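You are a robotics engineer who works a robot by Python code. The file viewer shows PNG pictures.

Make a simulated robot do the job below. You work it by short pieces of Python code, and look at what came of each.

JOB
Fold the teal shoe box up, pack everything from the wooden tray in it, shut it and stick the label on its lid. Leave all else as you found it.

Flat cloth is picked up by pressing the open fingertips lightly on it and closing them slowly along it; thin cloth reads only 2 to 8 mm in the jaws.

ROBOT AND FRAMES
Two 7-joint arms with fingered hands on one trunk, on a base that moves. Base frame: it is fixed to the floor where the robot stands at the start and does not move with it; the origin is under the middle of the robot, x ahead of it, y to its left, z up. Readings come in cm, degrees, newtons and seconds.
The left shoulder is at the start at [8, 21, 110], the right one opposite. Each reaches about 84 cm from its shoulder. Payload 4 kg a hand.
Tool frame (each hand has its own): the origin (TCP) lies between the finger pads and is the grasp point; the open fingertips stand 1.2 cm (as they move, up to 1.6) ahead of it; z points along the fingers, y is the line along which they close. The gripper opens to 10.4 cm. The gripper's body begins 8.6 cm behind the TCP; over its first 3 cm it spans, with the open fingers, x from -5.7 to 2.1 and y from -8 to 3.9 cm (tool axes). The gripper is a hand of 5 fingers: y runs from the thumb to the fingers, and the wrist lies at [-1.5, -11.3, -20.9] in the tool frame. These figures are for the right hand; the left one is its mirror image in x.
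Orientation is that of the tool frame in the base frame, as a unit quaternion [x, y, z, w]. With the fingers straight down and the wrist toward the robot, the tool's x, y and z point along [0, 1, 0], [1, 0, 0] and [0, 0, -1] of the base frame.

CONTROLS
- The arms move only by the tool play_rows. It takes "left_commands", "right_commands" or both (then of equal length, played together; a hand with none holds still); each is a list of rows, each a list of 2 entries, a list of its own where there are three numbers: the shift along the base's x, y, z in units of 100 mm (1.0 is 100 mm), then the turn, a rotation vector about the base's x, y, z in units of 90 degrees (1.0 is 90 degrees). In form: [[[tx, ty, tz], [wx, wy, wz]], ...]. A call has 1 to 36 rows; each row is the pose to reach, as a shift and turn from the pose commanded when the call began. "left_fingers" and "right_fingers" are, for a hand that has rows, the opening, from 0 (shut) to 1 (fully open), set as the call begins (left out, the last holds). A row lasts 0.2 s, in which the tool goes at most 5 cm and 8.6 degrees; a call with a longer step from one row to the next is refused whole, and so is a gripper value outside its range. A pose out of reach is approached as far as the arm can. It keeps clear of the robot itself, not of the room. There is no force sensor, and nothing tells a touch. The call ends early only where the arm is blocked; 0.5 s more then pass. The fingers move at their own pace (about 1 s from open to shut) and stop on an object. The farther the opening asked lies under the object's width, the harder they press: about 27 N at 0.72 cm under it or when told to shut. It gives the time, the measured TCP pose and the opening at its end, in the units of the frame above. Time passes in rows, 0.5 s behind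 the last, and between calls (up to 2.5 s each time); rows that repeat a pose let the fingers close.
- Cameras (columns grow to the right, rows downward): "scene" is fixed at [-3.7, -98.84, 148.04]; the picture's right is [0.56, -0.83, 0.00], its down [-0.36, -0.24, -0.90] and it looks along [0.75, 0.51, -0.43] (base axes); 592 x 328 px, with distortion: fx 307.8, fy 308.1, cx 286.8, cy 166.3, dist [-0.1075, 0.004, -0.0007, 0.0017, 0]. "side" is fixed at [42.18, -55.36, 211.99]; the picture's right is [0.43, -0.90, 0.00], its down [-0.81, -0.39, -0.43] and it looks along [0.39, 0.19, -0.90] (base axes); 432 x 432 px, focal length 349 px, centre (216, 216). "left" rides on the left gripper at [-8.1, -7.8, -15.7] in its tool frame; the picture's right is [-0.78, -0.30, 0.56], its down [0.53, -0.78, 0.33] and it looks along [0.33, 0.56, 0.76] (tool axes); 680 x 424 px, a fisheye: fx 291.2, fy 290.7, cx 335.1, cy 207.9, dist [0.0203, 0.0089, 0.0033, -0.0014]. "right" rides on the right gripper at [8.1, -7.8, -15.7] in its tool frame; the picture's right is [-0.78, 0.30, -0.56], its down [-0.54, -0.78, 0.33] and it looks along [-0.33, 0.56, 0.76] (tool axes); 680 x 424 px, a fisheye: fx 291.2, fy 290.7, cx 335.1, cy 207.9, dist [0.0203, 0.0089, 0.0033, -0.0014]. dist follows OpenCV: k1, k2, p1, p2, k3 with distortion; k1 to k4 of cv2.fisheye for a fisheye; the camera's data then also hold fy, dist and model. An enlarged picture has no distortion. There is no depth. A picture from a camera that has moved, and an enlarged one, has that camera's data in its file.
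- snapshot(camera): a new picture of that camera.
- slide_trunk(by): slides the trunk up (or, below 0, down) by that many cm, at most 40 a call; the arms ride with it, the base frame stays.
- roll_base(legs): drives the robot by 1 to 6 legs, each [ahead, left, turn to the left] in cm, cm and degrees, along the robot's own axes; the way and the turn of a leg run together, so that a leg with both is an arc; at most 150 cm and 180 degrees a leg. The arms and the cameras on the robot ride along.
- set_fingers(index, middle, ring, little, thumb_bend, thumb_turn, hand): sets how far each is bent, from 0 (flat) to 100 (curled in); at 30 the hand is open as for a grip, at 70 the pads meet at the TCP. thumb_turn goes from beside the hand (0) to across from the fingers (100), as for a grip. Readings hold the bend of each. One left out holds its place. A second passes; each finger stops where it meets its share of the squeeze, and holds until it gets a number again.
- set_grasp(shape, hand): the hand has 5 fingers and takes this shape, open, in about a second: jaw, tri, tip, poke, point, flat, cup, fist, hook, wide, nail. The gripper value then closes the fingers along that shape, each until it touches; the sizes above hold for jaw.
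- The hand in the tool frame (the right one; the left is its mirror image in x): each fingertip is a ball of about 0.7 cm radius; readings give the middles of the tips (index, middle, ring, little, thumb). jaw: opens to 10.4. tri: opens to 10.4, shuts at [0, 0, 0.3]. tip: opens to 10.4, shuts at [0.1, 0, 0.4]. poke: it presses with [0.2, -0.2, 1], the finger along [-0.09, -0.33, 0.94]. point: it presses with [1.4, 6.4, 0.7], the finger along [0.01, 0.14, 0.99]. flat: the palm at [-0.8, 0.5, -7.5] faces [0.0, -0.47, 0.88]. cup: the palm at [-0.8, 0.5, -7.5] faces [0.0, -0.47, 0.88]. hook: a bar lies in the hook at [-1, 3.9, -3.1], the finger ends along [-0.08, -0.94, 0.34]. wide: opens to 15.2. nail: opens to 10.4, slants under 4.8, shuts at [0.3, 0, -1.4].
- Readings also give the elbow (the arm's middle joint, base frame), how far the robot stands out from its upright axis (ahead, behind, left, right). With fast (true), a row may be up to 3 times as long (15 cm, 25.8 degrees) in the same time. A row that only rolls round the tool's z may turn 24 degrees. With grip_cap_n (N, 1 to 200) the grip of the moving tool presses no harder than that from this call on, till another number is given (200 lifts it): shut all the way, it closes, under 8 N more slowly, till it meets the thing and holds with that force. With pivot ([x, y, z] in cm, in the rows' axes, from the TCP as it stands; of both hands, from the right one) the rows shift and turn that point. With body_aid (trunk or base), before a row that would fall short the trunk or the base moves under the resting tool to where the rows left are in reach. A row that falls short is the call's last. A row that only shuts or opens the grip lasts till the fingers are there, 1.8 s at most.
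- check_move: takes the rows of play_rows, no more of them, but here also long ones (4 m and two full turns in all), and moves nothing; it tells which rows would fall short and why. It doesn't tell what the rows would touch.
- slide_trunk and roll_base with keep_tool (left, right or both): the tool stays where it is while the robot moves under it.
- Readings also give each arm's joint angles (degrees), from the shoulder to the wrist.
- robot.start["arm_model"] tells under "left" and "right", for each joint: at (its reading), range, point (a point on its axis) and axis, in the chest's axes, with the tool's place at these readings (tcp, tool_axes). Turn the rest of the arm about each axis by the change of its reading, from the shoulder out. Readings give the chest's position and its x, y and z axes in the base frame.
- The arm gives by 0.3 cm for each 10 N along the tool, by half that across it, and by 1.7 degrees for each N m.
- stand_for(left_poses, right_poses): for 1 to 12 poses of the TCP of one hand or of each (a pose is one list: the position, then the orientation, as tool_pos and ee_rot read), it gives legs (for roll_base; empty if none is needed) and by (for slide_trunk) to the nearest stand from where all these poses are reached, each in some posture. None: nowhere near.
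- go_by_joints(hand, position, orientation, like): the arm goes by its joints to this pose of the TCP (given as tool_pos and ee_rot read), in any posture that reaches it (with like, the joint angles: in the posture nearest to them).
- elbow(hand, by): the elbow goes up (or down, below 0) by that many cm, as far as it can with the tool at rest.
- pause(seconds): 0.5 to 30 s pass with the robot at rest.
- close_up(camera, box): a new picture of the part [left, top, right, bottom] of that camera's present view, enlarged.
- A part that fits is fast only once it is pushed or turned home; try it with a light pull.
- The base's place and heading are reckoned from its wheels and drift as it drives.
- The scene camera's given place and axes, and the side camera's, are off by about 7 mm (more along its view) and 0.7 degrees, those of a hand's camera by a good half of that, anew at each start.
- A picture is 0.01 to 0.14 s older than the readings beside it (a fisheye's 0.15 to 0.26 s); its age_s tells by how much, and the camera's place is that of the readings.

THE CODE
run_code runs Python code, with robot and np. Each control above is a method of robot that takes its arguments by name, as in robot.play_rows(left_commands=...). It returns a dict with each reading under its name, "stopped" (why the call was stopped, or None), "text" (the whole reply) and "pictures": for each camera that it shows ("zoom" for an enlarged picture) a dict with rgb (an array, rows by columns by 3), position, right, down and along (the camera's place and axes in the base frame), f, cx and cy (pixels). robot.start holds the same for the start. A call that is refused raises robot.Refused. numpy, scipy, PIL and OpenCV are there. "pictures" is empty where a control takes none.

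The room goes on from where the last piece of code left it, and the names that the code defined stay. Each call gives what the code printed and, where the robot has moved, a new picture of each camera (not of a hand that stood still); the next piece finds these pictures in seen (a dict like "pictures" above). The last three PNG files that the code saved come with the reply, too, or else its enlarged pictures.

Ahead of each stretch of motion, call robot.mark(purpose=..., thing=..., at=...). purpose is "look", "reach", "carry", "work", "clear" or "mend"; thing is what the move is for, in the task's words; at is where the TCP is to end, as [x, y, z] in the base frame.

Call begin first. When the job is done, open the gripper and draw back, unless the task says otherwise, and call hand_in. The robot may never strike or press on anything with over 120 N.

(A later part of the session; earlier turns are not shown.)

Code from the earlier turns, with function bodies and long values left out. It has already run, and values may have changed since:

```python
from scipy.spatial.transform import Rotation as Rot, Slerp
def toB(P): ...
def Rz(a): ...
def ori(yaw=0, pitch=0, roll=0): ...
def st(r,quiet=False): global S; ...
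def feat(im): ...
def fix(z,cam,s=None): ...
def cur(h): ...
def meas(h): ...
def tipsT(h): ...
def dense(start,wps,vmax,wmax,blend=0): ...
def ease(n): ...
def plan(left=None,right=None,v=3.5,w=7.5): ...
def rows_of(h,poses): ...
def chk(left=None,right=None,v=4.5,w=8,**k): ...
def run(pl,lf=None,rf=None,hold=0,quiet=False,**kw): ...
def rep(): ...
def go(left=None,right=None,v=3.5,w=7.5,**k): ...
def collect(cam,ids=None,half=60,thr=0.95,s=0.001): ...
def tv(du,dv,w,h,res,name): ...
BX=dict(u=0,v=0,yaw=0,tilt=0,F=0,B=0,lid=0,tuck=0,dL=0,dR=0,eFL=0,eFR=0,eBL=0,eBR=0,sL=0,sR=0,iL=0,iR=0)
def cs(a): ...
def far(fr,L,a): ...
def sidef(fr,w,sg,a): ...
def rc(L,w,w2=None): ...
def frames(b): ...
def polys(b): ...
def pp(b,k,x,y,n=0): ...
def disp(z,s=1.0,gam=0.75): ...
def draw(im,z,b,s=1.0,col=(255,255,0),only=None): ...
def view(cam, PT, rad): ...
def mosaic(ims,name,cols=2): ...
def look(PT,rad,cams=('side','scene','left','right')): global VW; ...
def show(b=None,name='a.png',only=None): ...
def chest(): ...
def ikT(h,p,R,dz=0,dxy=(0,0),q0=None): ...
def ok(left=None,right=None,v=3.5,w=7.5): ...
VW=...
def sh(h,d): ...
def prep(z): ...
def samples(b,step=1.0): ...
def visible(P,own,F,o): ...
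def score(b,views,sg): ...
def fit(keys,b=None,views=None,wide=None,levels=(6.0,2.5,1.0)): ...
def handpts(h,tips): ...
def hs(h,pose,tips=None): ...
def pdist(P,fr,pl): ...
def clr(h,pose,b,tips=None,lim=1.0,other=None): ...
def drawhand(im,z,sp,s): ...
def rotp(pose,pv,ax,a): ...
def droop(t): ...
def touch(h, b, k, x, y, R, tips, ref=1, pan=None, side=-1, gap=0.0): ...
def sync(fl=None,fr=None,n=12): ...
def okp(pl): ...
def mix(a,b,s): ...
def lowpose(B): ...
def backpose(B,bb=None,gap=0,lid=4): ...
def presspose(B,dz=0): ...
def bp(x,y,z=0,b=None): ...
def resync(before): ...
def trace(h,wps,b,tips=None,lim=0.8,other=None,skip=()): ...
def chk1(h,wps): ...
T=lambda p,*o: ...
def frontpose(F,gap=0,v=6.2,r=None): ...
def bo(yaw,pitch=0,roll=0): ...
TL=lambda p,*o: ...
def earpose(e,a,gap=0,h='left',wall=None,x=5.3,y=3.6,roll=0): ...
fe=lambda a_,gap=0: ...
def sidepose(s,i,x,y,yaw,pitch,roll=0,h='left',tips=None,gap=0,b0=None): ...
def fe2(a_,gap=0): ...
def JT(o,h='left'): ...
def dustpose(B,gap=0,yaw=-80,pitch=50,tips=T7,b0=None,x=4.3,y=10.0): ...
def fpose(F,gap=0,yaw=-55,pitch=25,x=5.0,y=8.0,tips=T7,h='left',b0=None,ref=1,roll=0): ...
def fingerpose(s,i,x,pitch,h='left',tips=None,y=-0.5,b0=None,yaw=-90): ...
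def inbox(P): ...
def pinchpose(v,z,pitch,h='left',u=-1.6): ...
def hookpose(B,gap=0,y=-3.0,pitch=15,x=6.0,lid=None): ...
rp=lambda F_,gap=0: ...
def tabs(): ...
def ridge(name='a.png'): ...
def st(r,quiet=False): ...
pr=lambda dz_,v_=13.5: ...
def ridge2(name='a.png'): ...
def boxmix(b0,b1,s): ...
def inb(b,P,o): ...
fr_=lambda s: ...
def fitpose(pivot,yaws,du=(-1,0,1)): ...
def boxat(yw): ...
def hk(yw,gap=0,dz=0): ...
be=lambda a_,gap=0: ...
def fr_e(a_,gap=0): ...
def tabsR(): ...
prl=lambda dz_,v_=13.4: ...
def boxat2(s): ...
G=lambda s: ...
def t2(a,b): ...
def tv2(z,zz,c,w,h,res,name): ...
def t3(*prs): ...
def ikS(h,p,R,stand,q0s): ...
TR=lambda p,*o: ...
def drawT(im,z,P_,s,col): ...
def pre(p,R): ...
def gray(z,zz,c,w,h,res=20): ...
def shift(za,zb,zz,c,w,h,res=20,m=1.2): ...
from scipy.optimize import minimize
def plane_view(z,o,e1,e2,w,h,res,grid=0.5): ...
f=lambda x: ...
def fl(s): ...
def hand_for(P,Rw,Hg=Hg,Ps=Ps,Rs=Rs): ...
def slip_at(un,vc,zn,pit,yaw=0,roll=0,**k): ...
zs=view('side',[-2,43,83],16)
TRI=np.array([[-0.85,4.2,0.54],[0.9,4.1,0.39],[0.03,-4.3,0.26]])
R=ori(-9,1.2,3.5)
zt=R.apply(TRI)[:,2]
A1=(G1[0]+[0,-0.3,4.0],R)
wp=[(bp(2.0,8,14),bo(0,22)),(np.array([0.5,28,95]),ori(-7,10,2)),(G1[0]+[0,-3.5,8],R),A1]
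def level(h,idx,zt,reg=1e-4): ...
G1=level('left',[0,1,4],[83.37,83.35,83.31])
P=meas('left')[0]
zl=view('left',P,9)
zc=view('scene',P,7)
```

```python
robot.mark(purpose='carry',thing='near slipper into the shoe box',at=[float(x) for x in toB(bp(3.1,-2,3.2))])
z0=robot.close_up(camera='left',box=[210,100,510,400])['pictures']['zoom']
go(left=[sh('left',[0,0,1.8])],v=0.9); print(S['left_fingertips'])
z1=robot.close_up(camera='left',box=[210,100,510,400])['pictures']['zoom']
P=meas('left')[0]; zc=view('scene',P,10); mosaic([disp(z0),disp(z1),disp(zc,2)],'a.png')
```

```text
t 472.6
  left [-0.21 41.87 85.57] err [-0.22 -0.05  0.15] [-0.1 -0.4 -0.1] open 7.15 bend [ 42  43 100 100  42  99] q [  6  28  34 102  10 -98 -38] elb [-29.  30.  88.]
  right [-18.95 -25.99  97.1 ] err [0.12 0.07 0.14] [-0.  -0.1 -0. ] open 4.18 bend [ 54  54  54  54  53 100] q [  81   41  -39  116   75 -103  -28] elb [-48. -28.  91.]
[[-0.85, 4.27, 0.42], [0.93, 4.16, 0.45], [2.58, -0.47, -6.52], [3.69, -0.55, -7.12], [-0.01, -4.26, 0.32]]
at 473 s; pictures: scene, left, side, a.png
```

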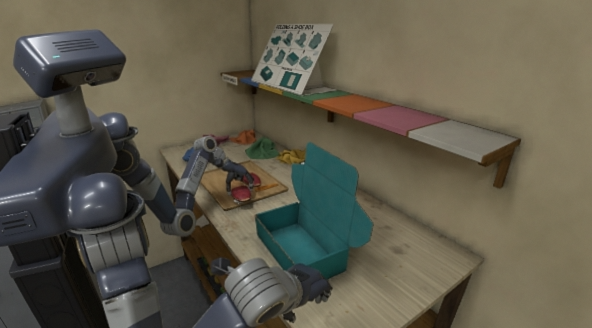

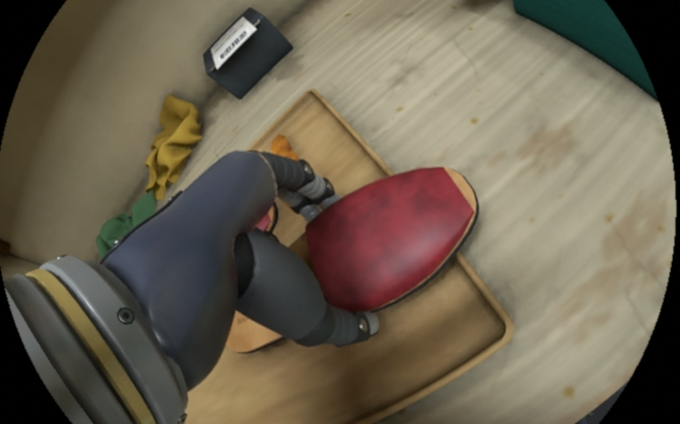

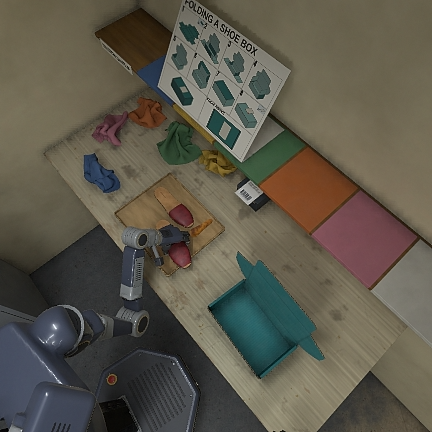

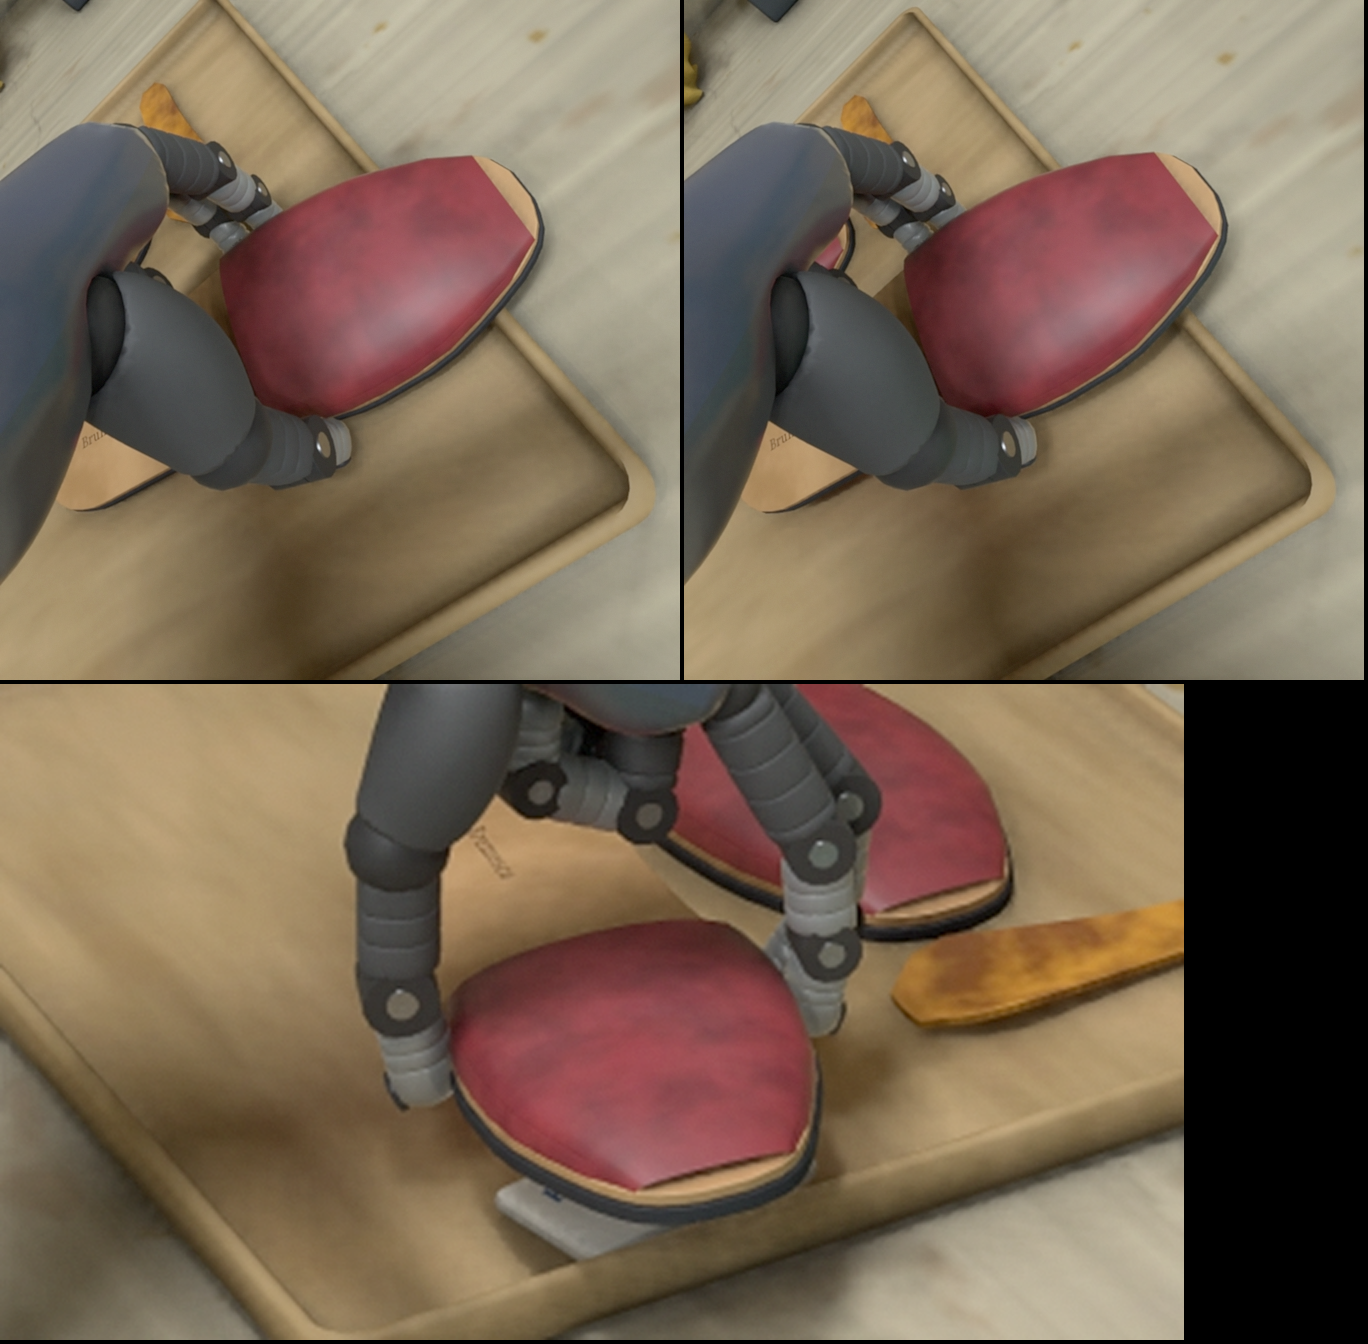

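```python
st(robot.pause(seconds=3),True); print(S['left_fingertips'],S['left_opening'])
z2=robot.close_up(camera='left',box=[210,100,510,400])['pictures']['zoom']
zc2=view('scene',P,10); mosaic([disp(z1),disp(z2),disp(zc,1.15),disp(zc2,1.15)],'a.png')
```

```text
[[-0.85, 4.27, 0.42], [0.93, 4.16, 0.45], [2.58, -0.47, -6.52], [3.69, -0.55, -7.12], [-0.01, -4.26, 0.32]] 7.15
at 476 s; pictures: scene, side, a.png
```

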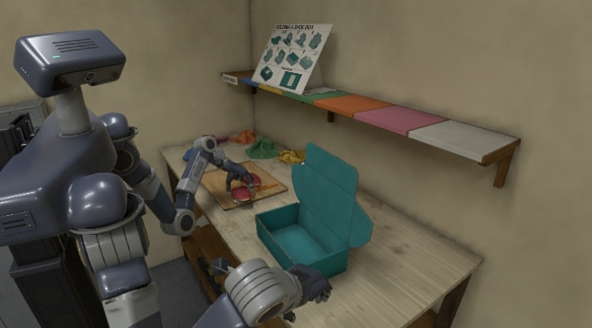

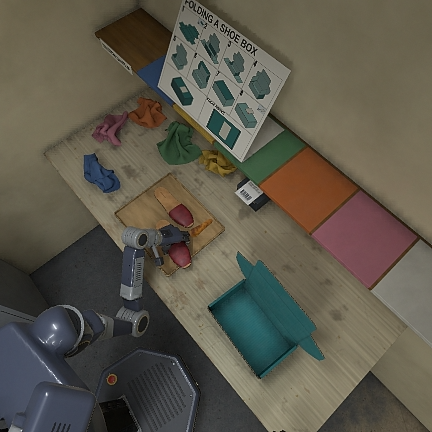

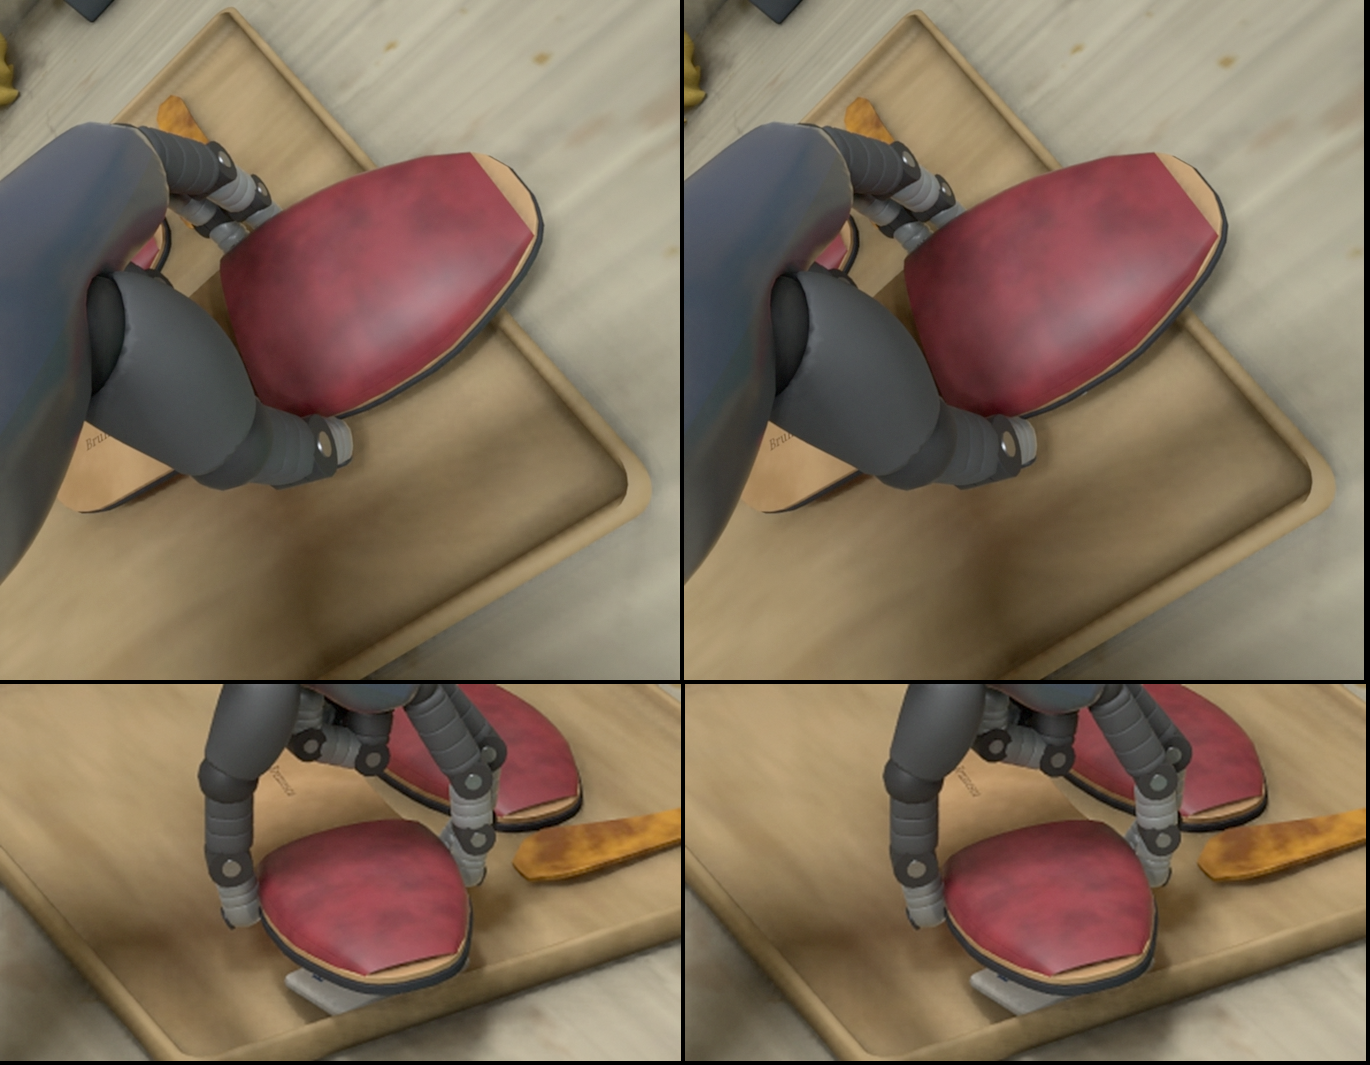

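```python
z2f=fix(z2,'left'); zs=view('side',[0,44,85],15)
print('far',t3((z2f,(1154-684,153),1),(zc,(789,1153-684),2))); print('near',t3((z2f,(1216-684,235),1),(zc,(640,1190-684),2)))
mosaic([tv2(zs,85.3,(0,44),28,16,32,None),tv2(z2f,85.3,(0,44),28,16,32,None)],'a.png'); print(meas('left')[0])
```

```text
far (array([-0.14, 33.3 , 86.28]), [0.08, 0.08])
near (array([-3.39, 33.79, 86.23]), [0.12, 0.12])
[-0.2  41.87 85.54]
at 476 s; pictures: a.png
```

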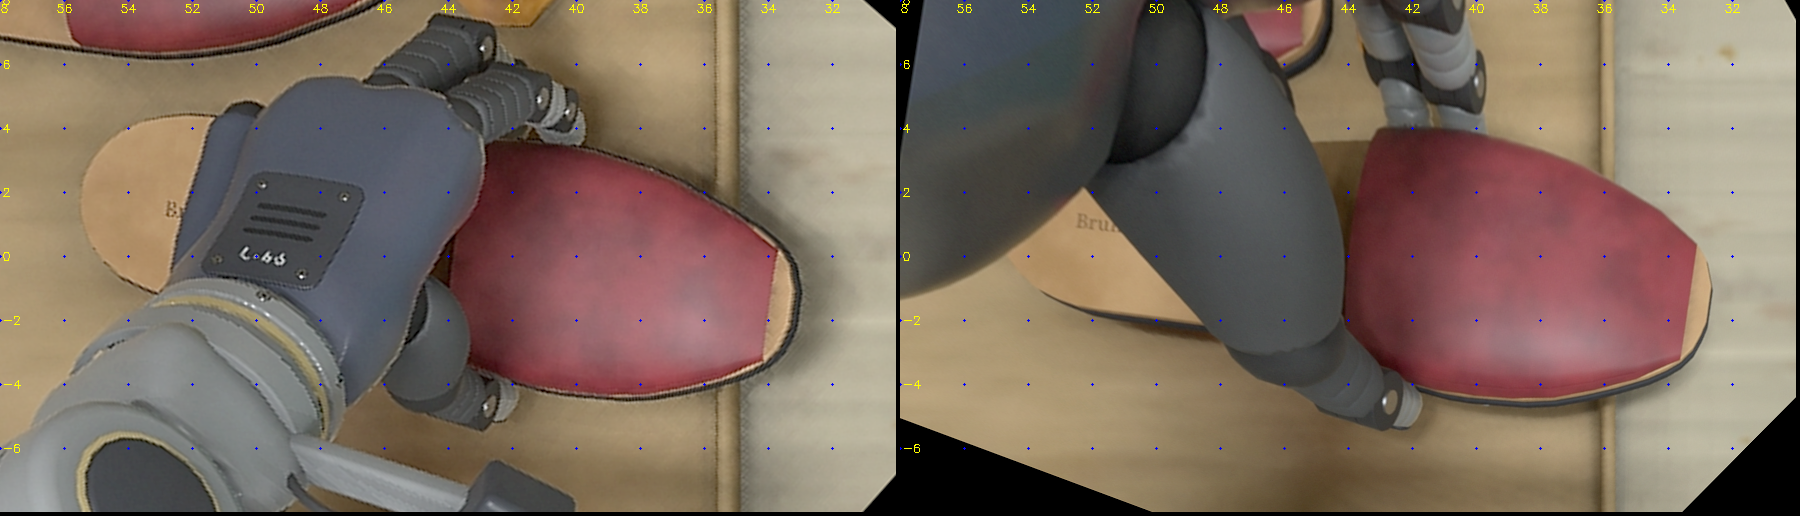

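```python
K=dict(Hg=meas('left'),Ps=np.array([-0.07,44.15,84.85]),Rs=Rz(-9)*Rot.from_euler('x',-4,degrees=True))
tips=np.array(S['left_fingertips'])
PL1=slip_at(0.0,0,0.95,28,**K); UP1=slip_at(-0.6,0,10.6,22,**K)
print(inbox(PL1[0]),clr('left',PL1,BX,tips,1.2),'|',clr('left',PL1,BX,JT(0.8),1.2))
wp=[sh('left',[0,-0.5,3.5]),(np.array([0.2,36,93.6]),mix(cur('left'),UP1,0.1)[1]),slip_at(-2.2,22,11.6,8,yaw=-2,**K),slip_at(-1.2,4,11.6,18,**K),UP1]
print(ok(left=wp+[PL1])); trace('left',wp+[PL1],BX,tips,lim=0.8,other=hs('right',cur('right')))
robot.mark(purpose='carry',thing='near slipper into the shoe box',at=[float(x) for x in toB(PL1[0])])
go(left=wp,v=2.4); print(S['left_fingertips'])
look(bp(2,0,9),17); show(BX)
```

```text
[ 3.26 -2.31  3.28] base:thT -0.1i, B:indT 0.2i, lid:midP 0.6i, table:thT 0.1 | base:thT -0.3i, B:midT -0.3i, lid:midD 0.3i, table:thT -0.1
True
   l 27 / 31 B:indT 0.7i, lid:indT 0.7i
   l 28 / 31 B:indT 0.5i, lid:midD 0.6i
   l 29 / 31 base:thT 0.7i, B:indT 0.3i, lid:midD 0.6i
   l 30 / 31 base:thT -0.1i, B:indT 0.2i, lid:midP 0.6i, table:thT 0.1
t 481.3
  left [ 3.05 -1.24 94.57] err [-0.13 -0.11 -0.03] [-0.1 -0.1 -0. ] open 6.81 bend [ 42  44 100 100  45  99] q [-43  38   3  88 -40 -79  33] elb [-31.  19.  91.]
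  right [-18.98 -26.07  96.93] err [ 0.09 -0.01 -0.03] [-0.  -0.1 -0. ] open 4.18 bend [ 54  54  54  54  53 100] q [  81   41  -39  116   75 -103  -28] elb [-48. -28.  91.]
[[-0.85, 4.27, 0.42], [0.93, 4.16, 0.45], [2.54, -0.38, -6.5], [3.69, -0.55, -7.12], [-0.01, -4.26, 0.32]]
at 481 s; pictures: scene, left, side, a.png
```

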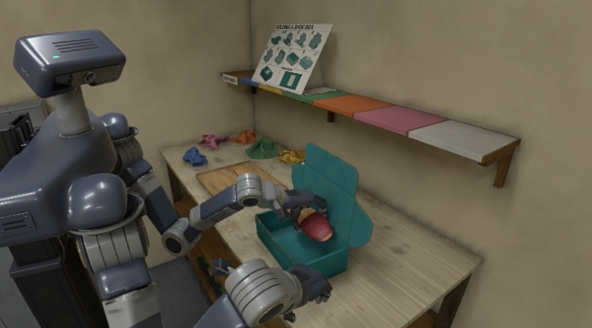

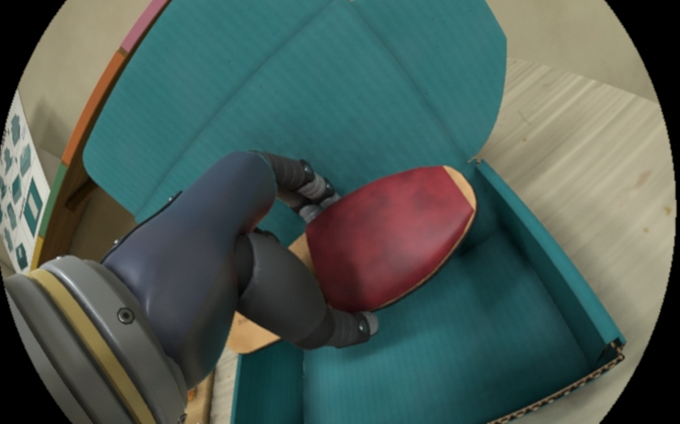

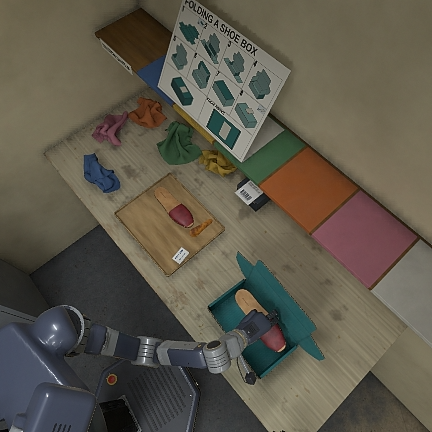

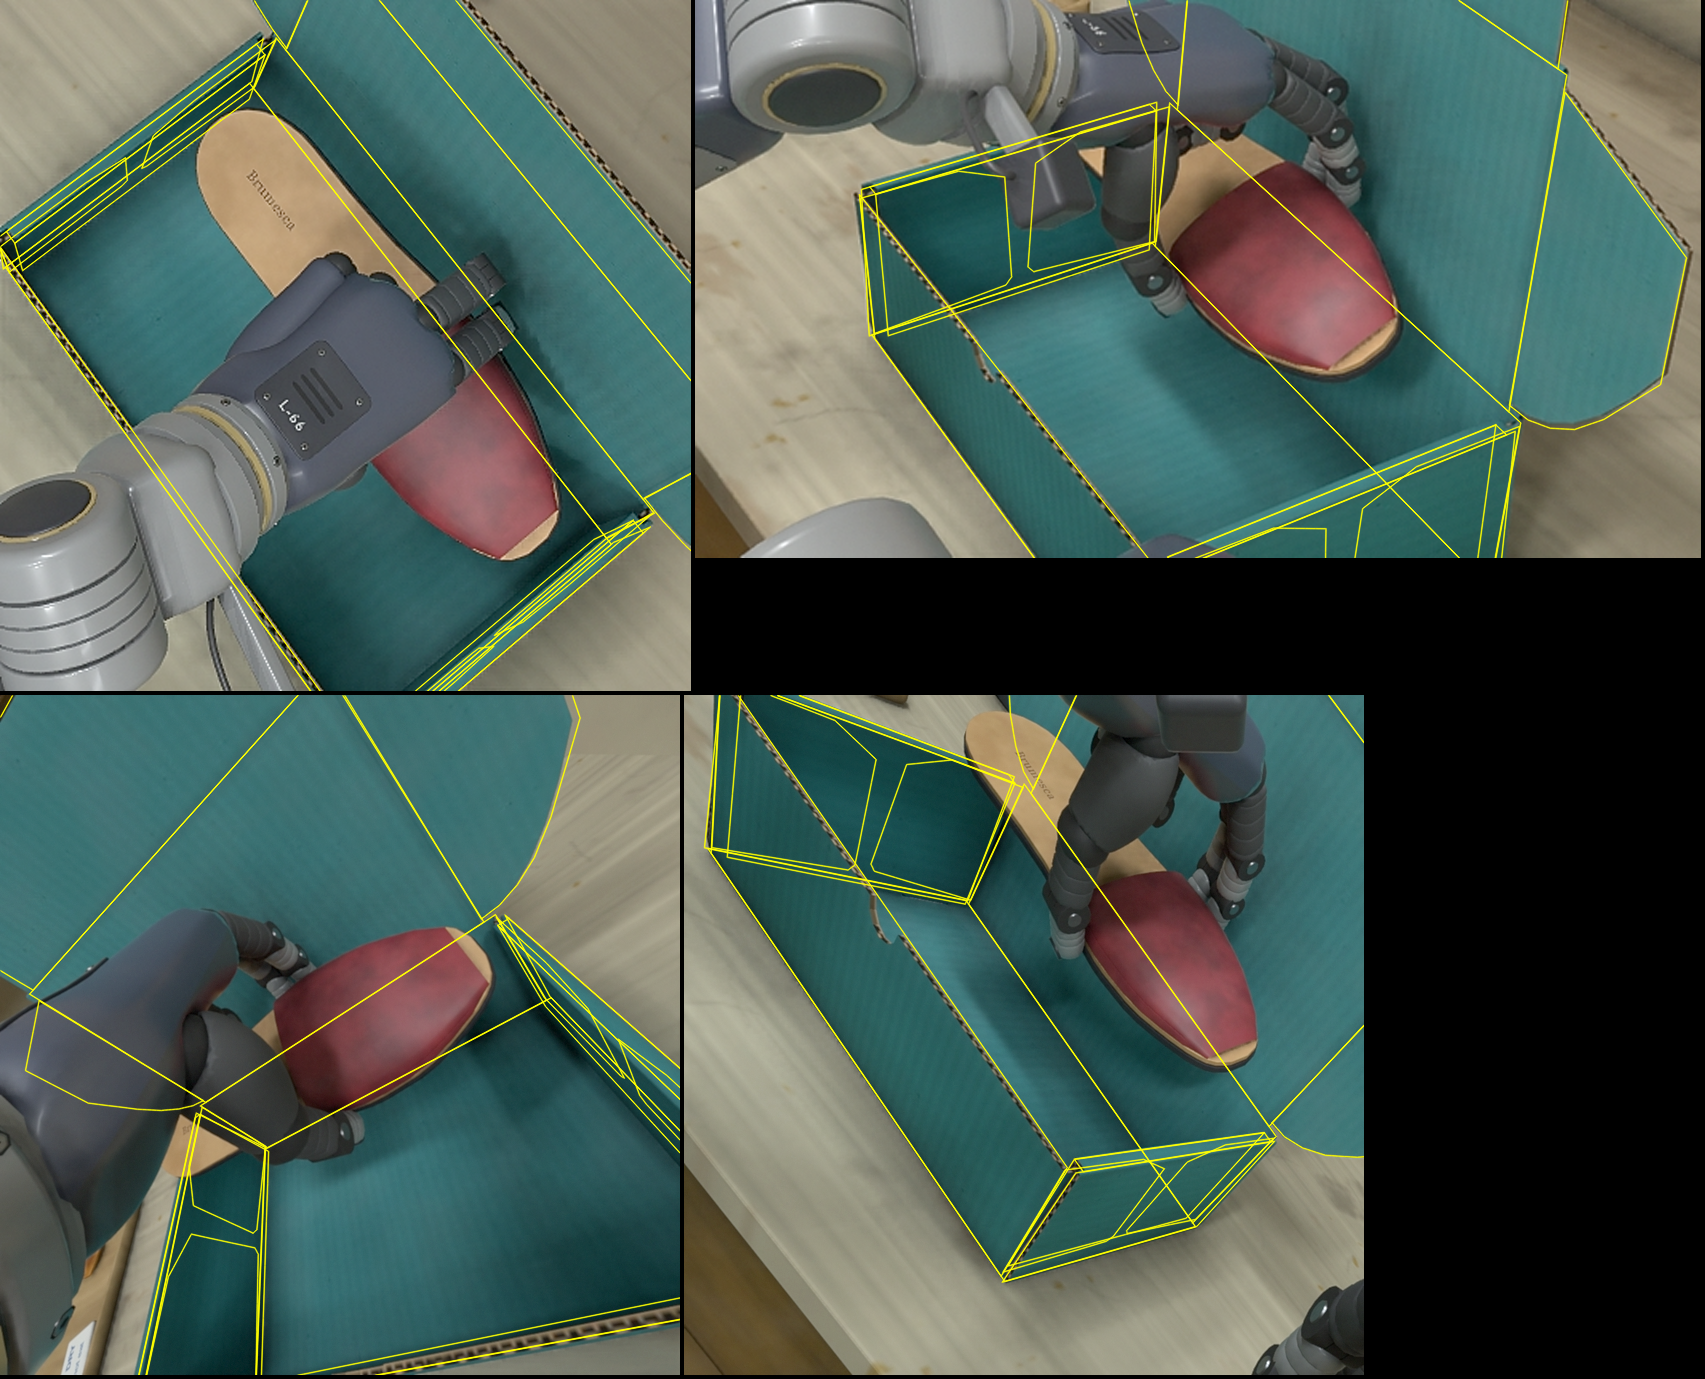

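```python
PL1=slip_at(-0.05,0,1.25,32,**K)
print(inbox(PL1[0]),clr('left',PL1,BX,tips,1.2),'|',clr('left',PL1,BX,JT(0.8),1.2))
MID=slip_at(-0.4,0,6,29,**K)
go(left=[MID,PL1],v=2.0,quiet=True); print(inbox(meas('left')[0]),meas('left')[0]-cur('left')[0],S['left_opening'])
robot.mark(purpose='clear',thing='near slipper in the shoe box',at=[float(x) for x in toB(bp(0,0,13))])
run({'left':[PL1]},lf=0.79,hold=1,quiet=True)
OUT=[(PL1[0]+[-0.8,0,3],PL1[1]),(bp(0.8,-1.5,11),bo(0,22)),(bp(0,4,14.5),bo(0,16))]
go(left=OUT,v=3.0)
look(bp(1,0,3),17); show(BX)
```

```text
[ 3.04 -2.31  3.81] base:thT 0.2i, F:palm 1.0i, B:indT 0.7i, lid:midD 1.1i, table:thT 0.4 | base:thT -0.0i, F:palm 1.0i, B:midT 0.2i, lid:midD 0.7i, table:thT 0.2
[ 2.8  -2.4   3.82] [-0.24 -0.07  0.01] 6.8
t 486.2
  left [ 0.99  5.43 96.7 ] err [0.15 0.03 0.18] [-0.  -0.2 -0.4] open 8.26 bend [38 39 95 96 38 98] q [-38  37   6 102 -31 -90  21] elb [-30.  20.  90.]
  right [-18.99 -26.07  96.93] err [ 0.08 -0.01 -0.03] [-0.  -0.1 -0. ] open 4.18 bend [ 54  54  54  54  53 100] q [  81   41  -39  116   75 -103  -28] elb [-48. -28.  91.]
at 486 s; pictures: scene, left, side, a.png
```

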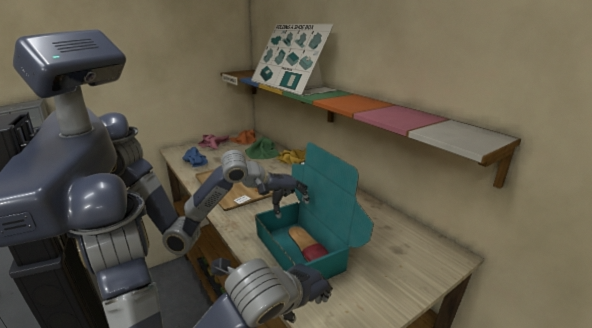

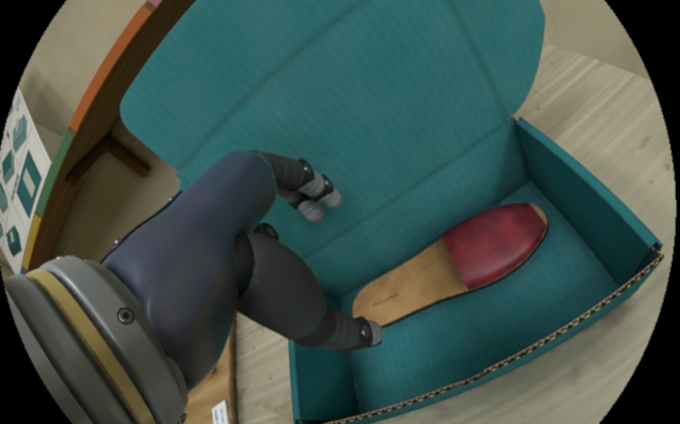

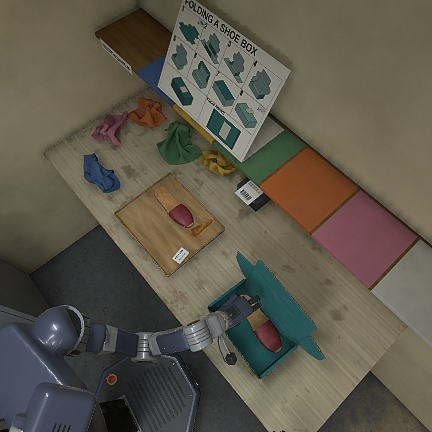

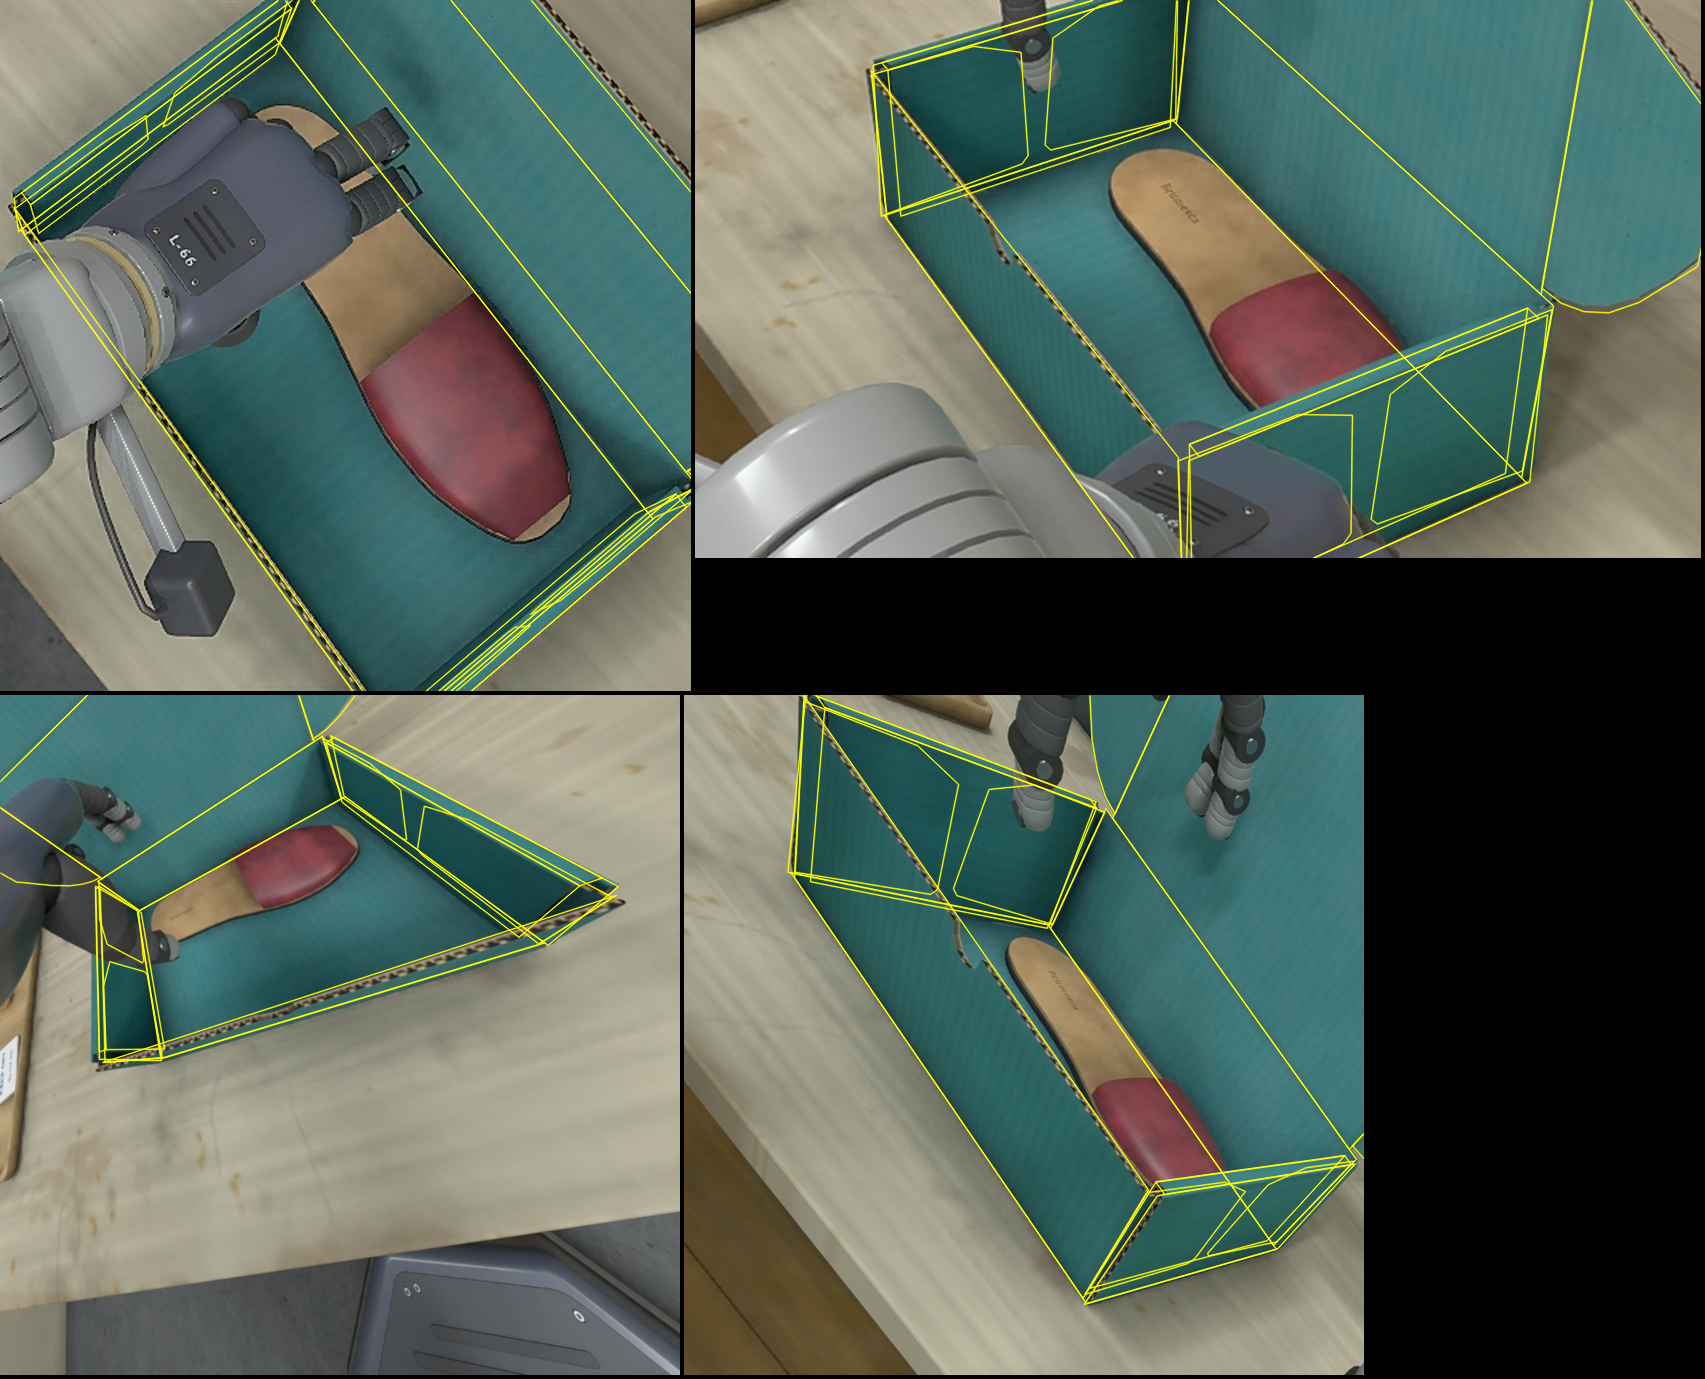

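```python
def boxview(z,h,res=30,w=30,d=19):
    X=Rz(BX['yaw']).apply([1,0,0]); Y=Rz(BX['yaw']).apply([0,1,0]); return plane_view(z,bp(0,0,h),-Y,X,w,d,res,grid=1.0)
zs=view('side',[5,41,83],14)
mosaic([boxview(VW['side'],0.75,28),boxview(VW['left'],0.75,28),tv2(zs,83.05,(7,41),20,28,30,None),disp(view('scene',[5,41,83],10),1.4)],'a.png')
```

```text
at 486 s; pictures: a.png
```

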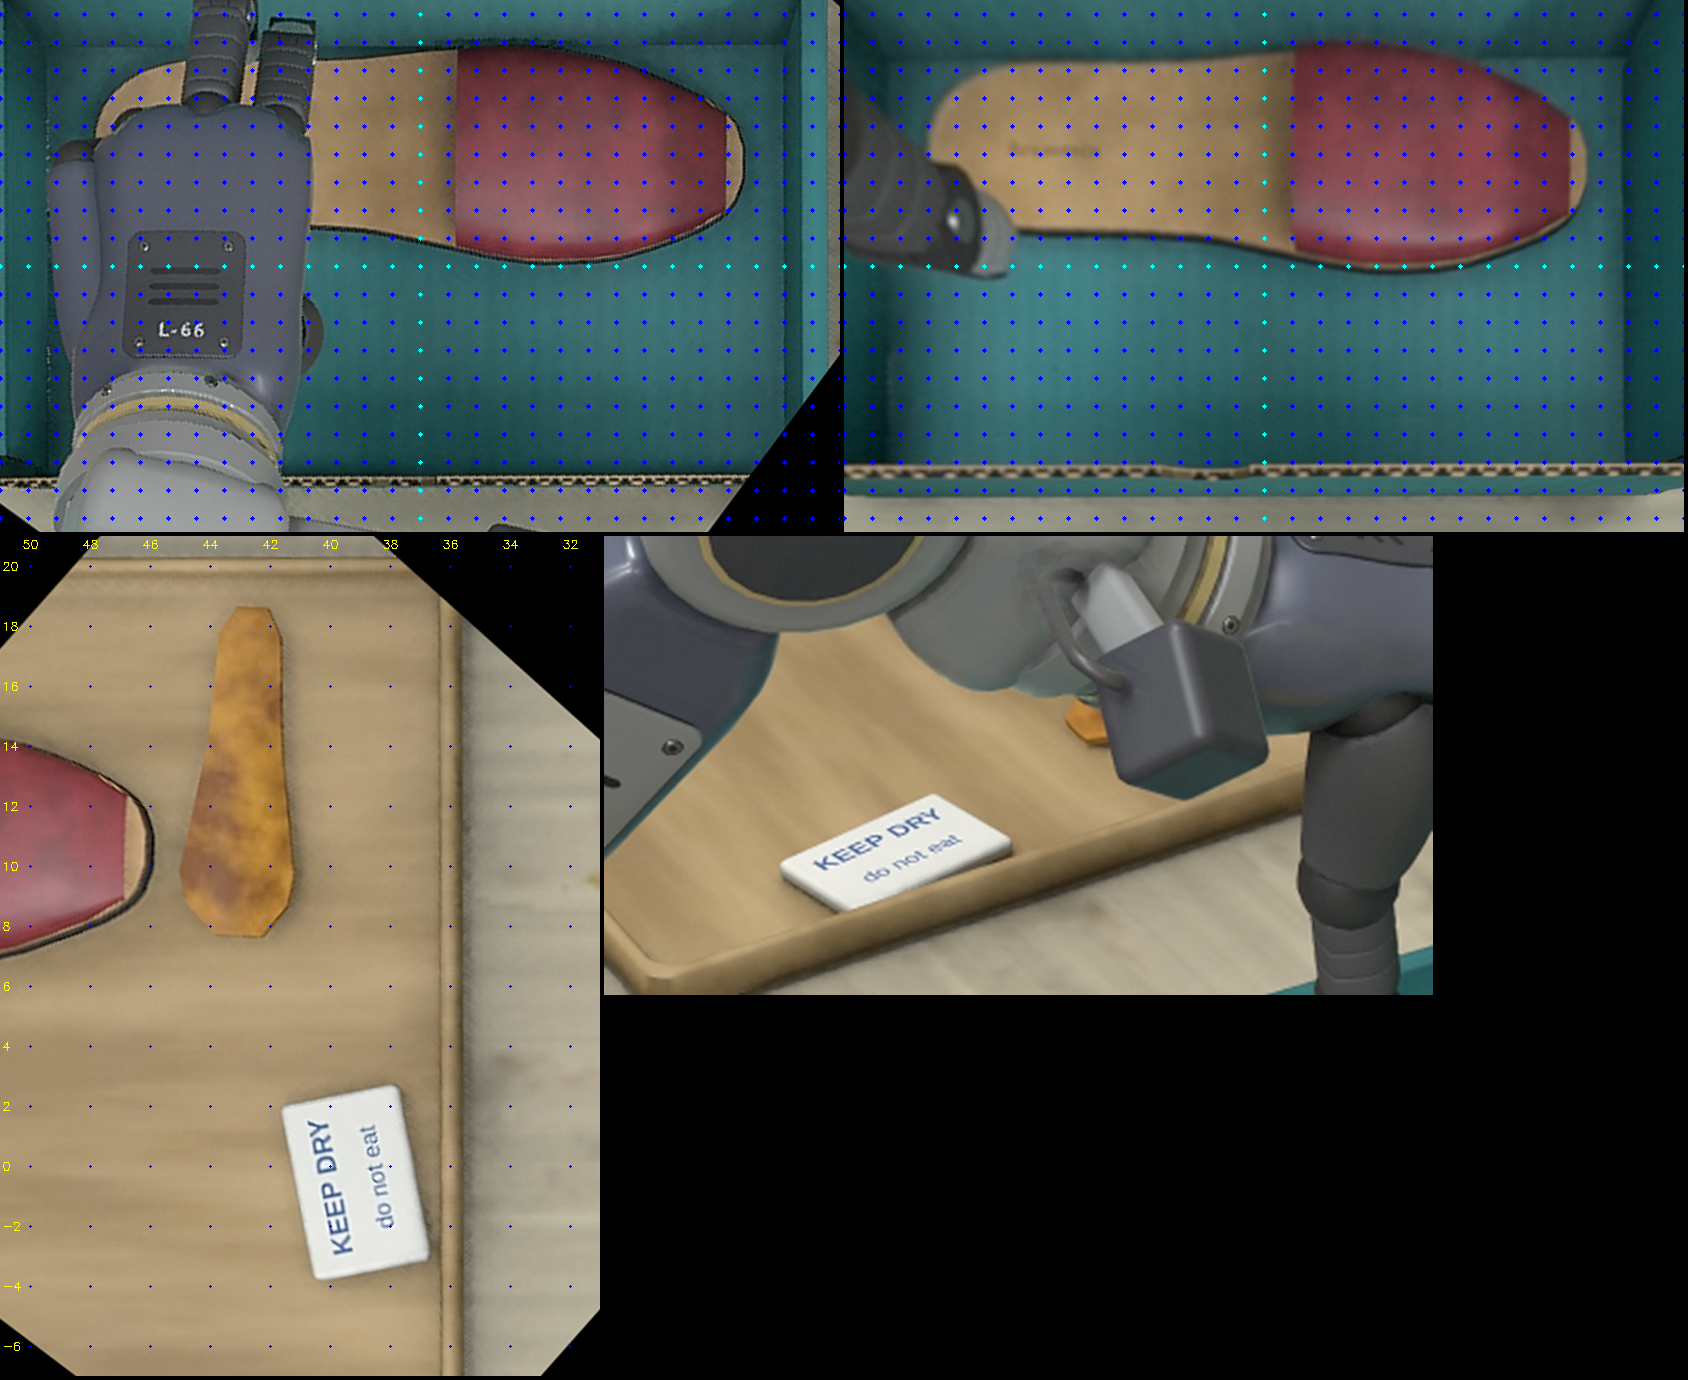

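```python
SA=np.array([-0.53,39.17,82.55]); Rsa=ori(-79.3,0)
A=(SA+[0,0,3.0],Rsa)
for p in[A,(SA+[0,0,-0.8],Rsa)]: print(ikT('left',*p)[:3])
wp=[(bp(-0.5,17,15),bo(-15,10)),(np.array([-0.5,33,94]),ori(-58,2)),(SA+[0,0,7],Rsa),A]
print(ok(left=wp+[(SA+[0,0,-0.8],Rsa)])); trace('left',wp,BX,JT(0.6),lim=1.0)
```

```text
(array([ 69.39,  65.  , -74.54,  74.59,  96.49, -84.46, -70.72]), np.float64(2.95110562224397e-14), np.float64(30.539525413199144))
(array([ 68.4 ,  58.49, -72.09,  72.03,  90.05, -84.7 , -74.33]), np.float64(1.4210854715202004e-14), np.float64(30.297645943909174))
True
at 486 s; pictures: scene, side
```

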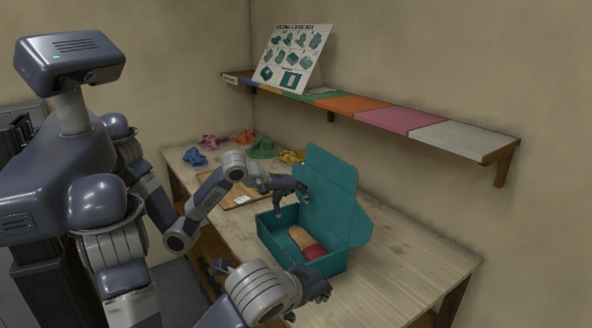

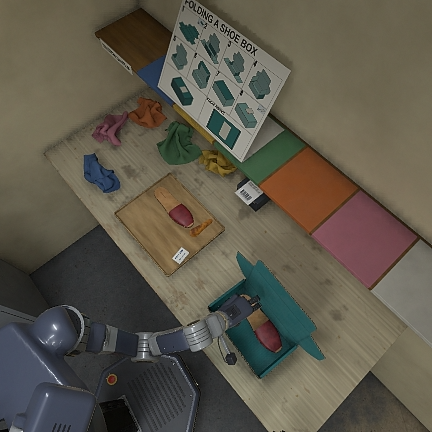

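```python
robot.mark(purpose='reach',thing='sachet in the wooden tray',at=[float(x) for x in toB(SA+[0,0,-0.6])])
st(robot.set_grasp(shape='nail',hand='left'),True); NAIL1=np.array(S['left_fingertips']); print(NAIL1)
go(left=wp,v=3.8,lf=0.47); NAIL47=np.array(S['left_fingertips']); print(NAIL47); print(tipsT('left'))
P=meas('left')[0]; zl=view('left',P,9); zc=view('scene',P,7); zs=view('side',P,10); zr=view('right',P,8); mosaic([disp(zl),disp(zc,1.6),disp(zs,1.5),disp(zr)],'a.png')
```

```text
[[ 0.03  5.48  0.38]
 [ 0.87 -0.29 -4.3 ]
 [ 2.45 -0.67 -5.5 ]
 [ 3.64 -0.83 -6.13]
 [-0.01 -5.88  0.14]]
t 491.3
  left [-0.56 39.09 85.77] err [-0.03 -0.08  0.22] [-0.2  0.2 -0.2] open 4.87 bend [ 59  93  95  96  38 100] q [  54   46  -34   75   66 -108  -74] elb [-28.  47.  93.]
  right [-19.05 -25.93  97.11] err [0.02 0.13 0.15] [-0.1  0.1 -0. ] open 4.18 bend [ 54  54  54  54  53 100] q [  81   40  -39  116   75 -103  -28] elb [-49. -28.  91.]
[[-0.13  3.14 -1.31]
 [ 0.88 -0.39 -4.68]
 [ 2.45 -0.67 -5.5 ]
 [ 3.57 -0.77 -6.21]
 [-0.03 -3.21 -1.28]]
[[-0.12 35.99 87.09]
 [ 0.24 39.65 90.45]
 [ 1.74 40.21 91.26]
 [ 2.83 40.52 91.96]
 [-1.17 42.25 87.04]]
at 491 s; pictures: scene, left, side, a.png
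```

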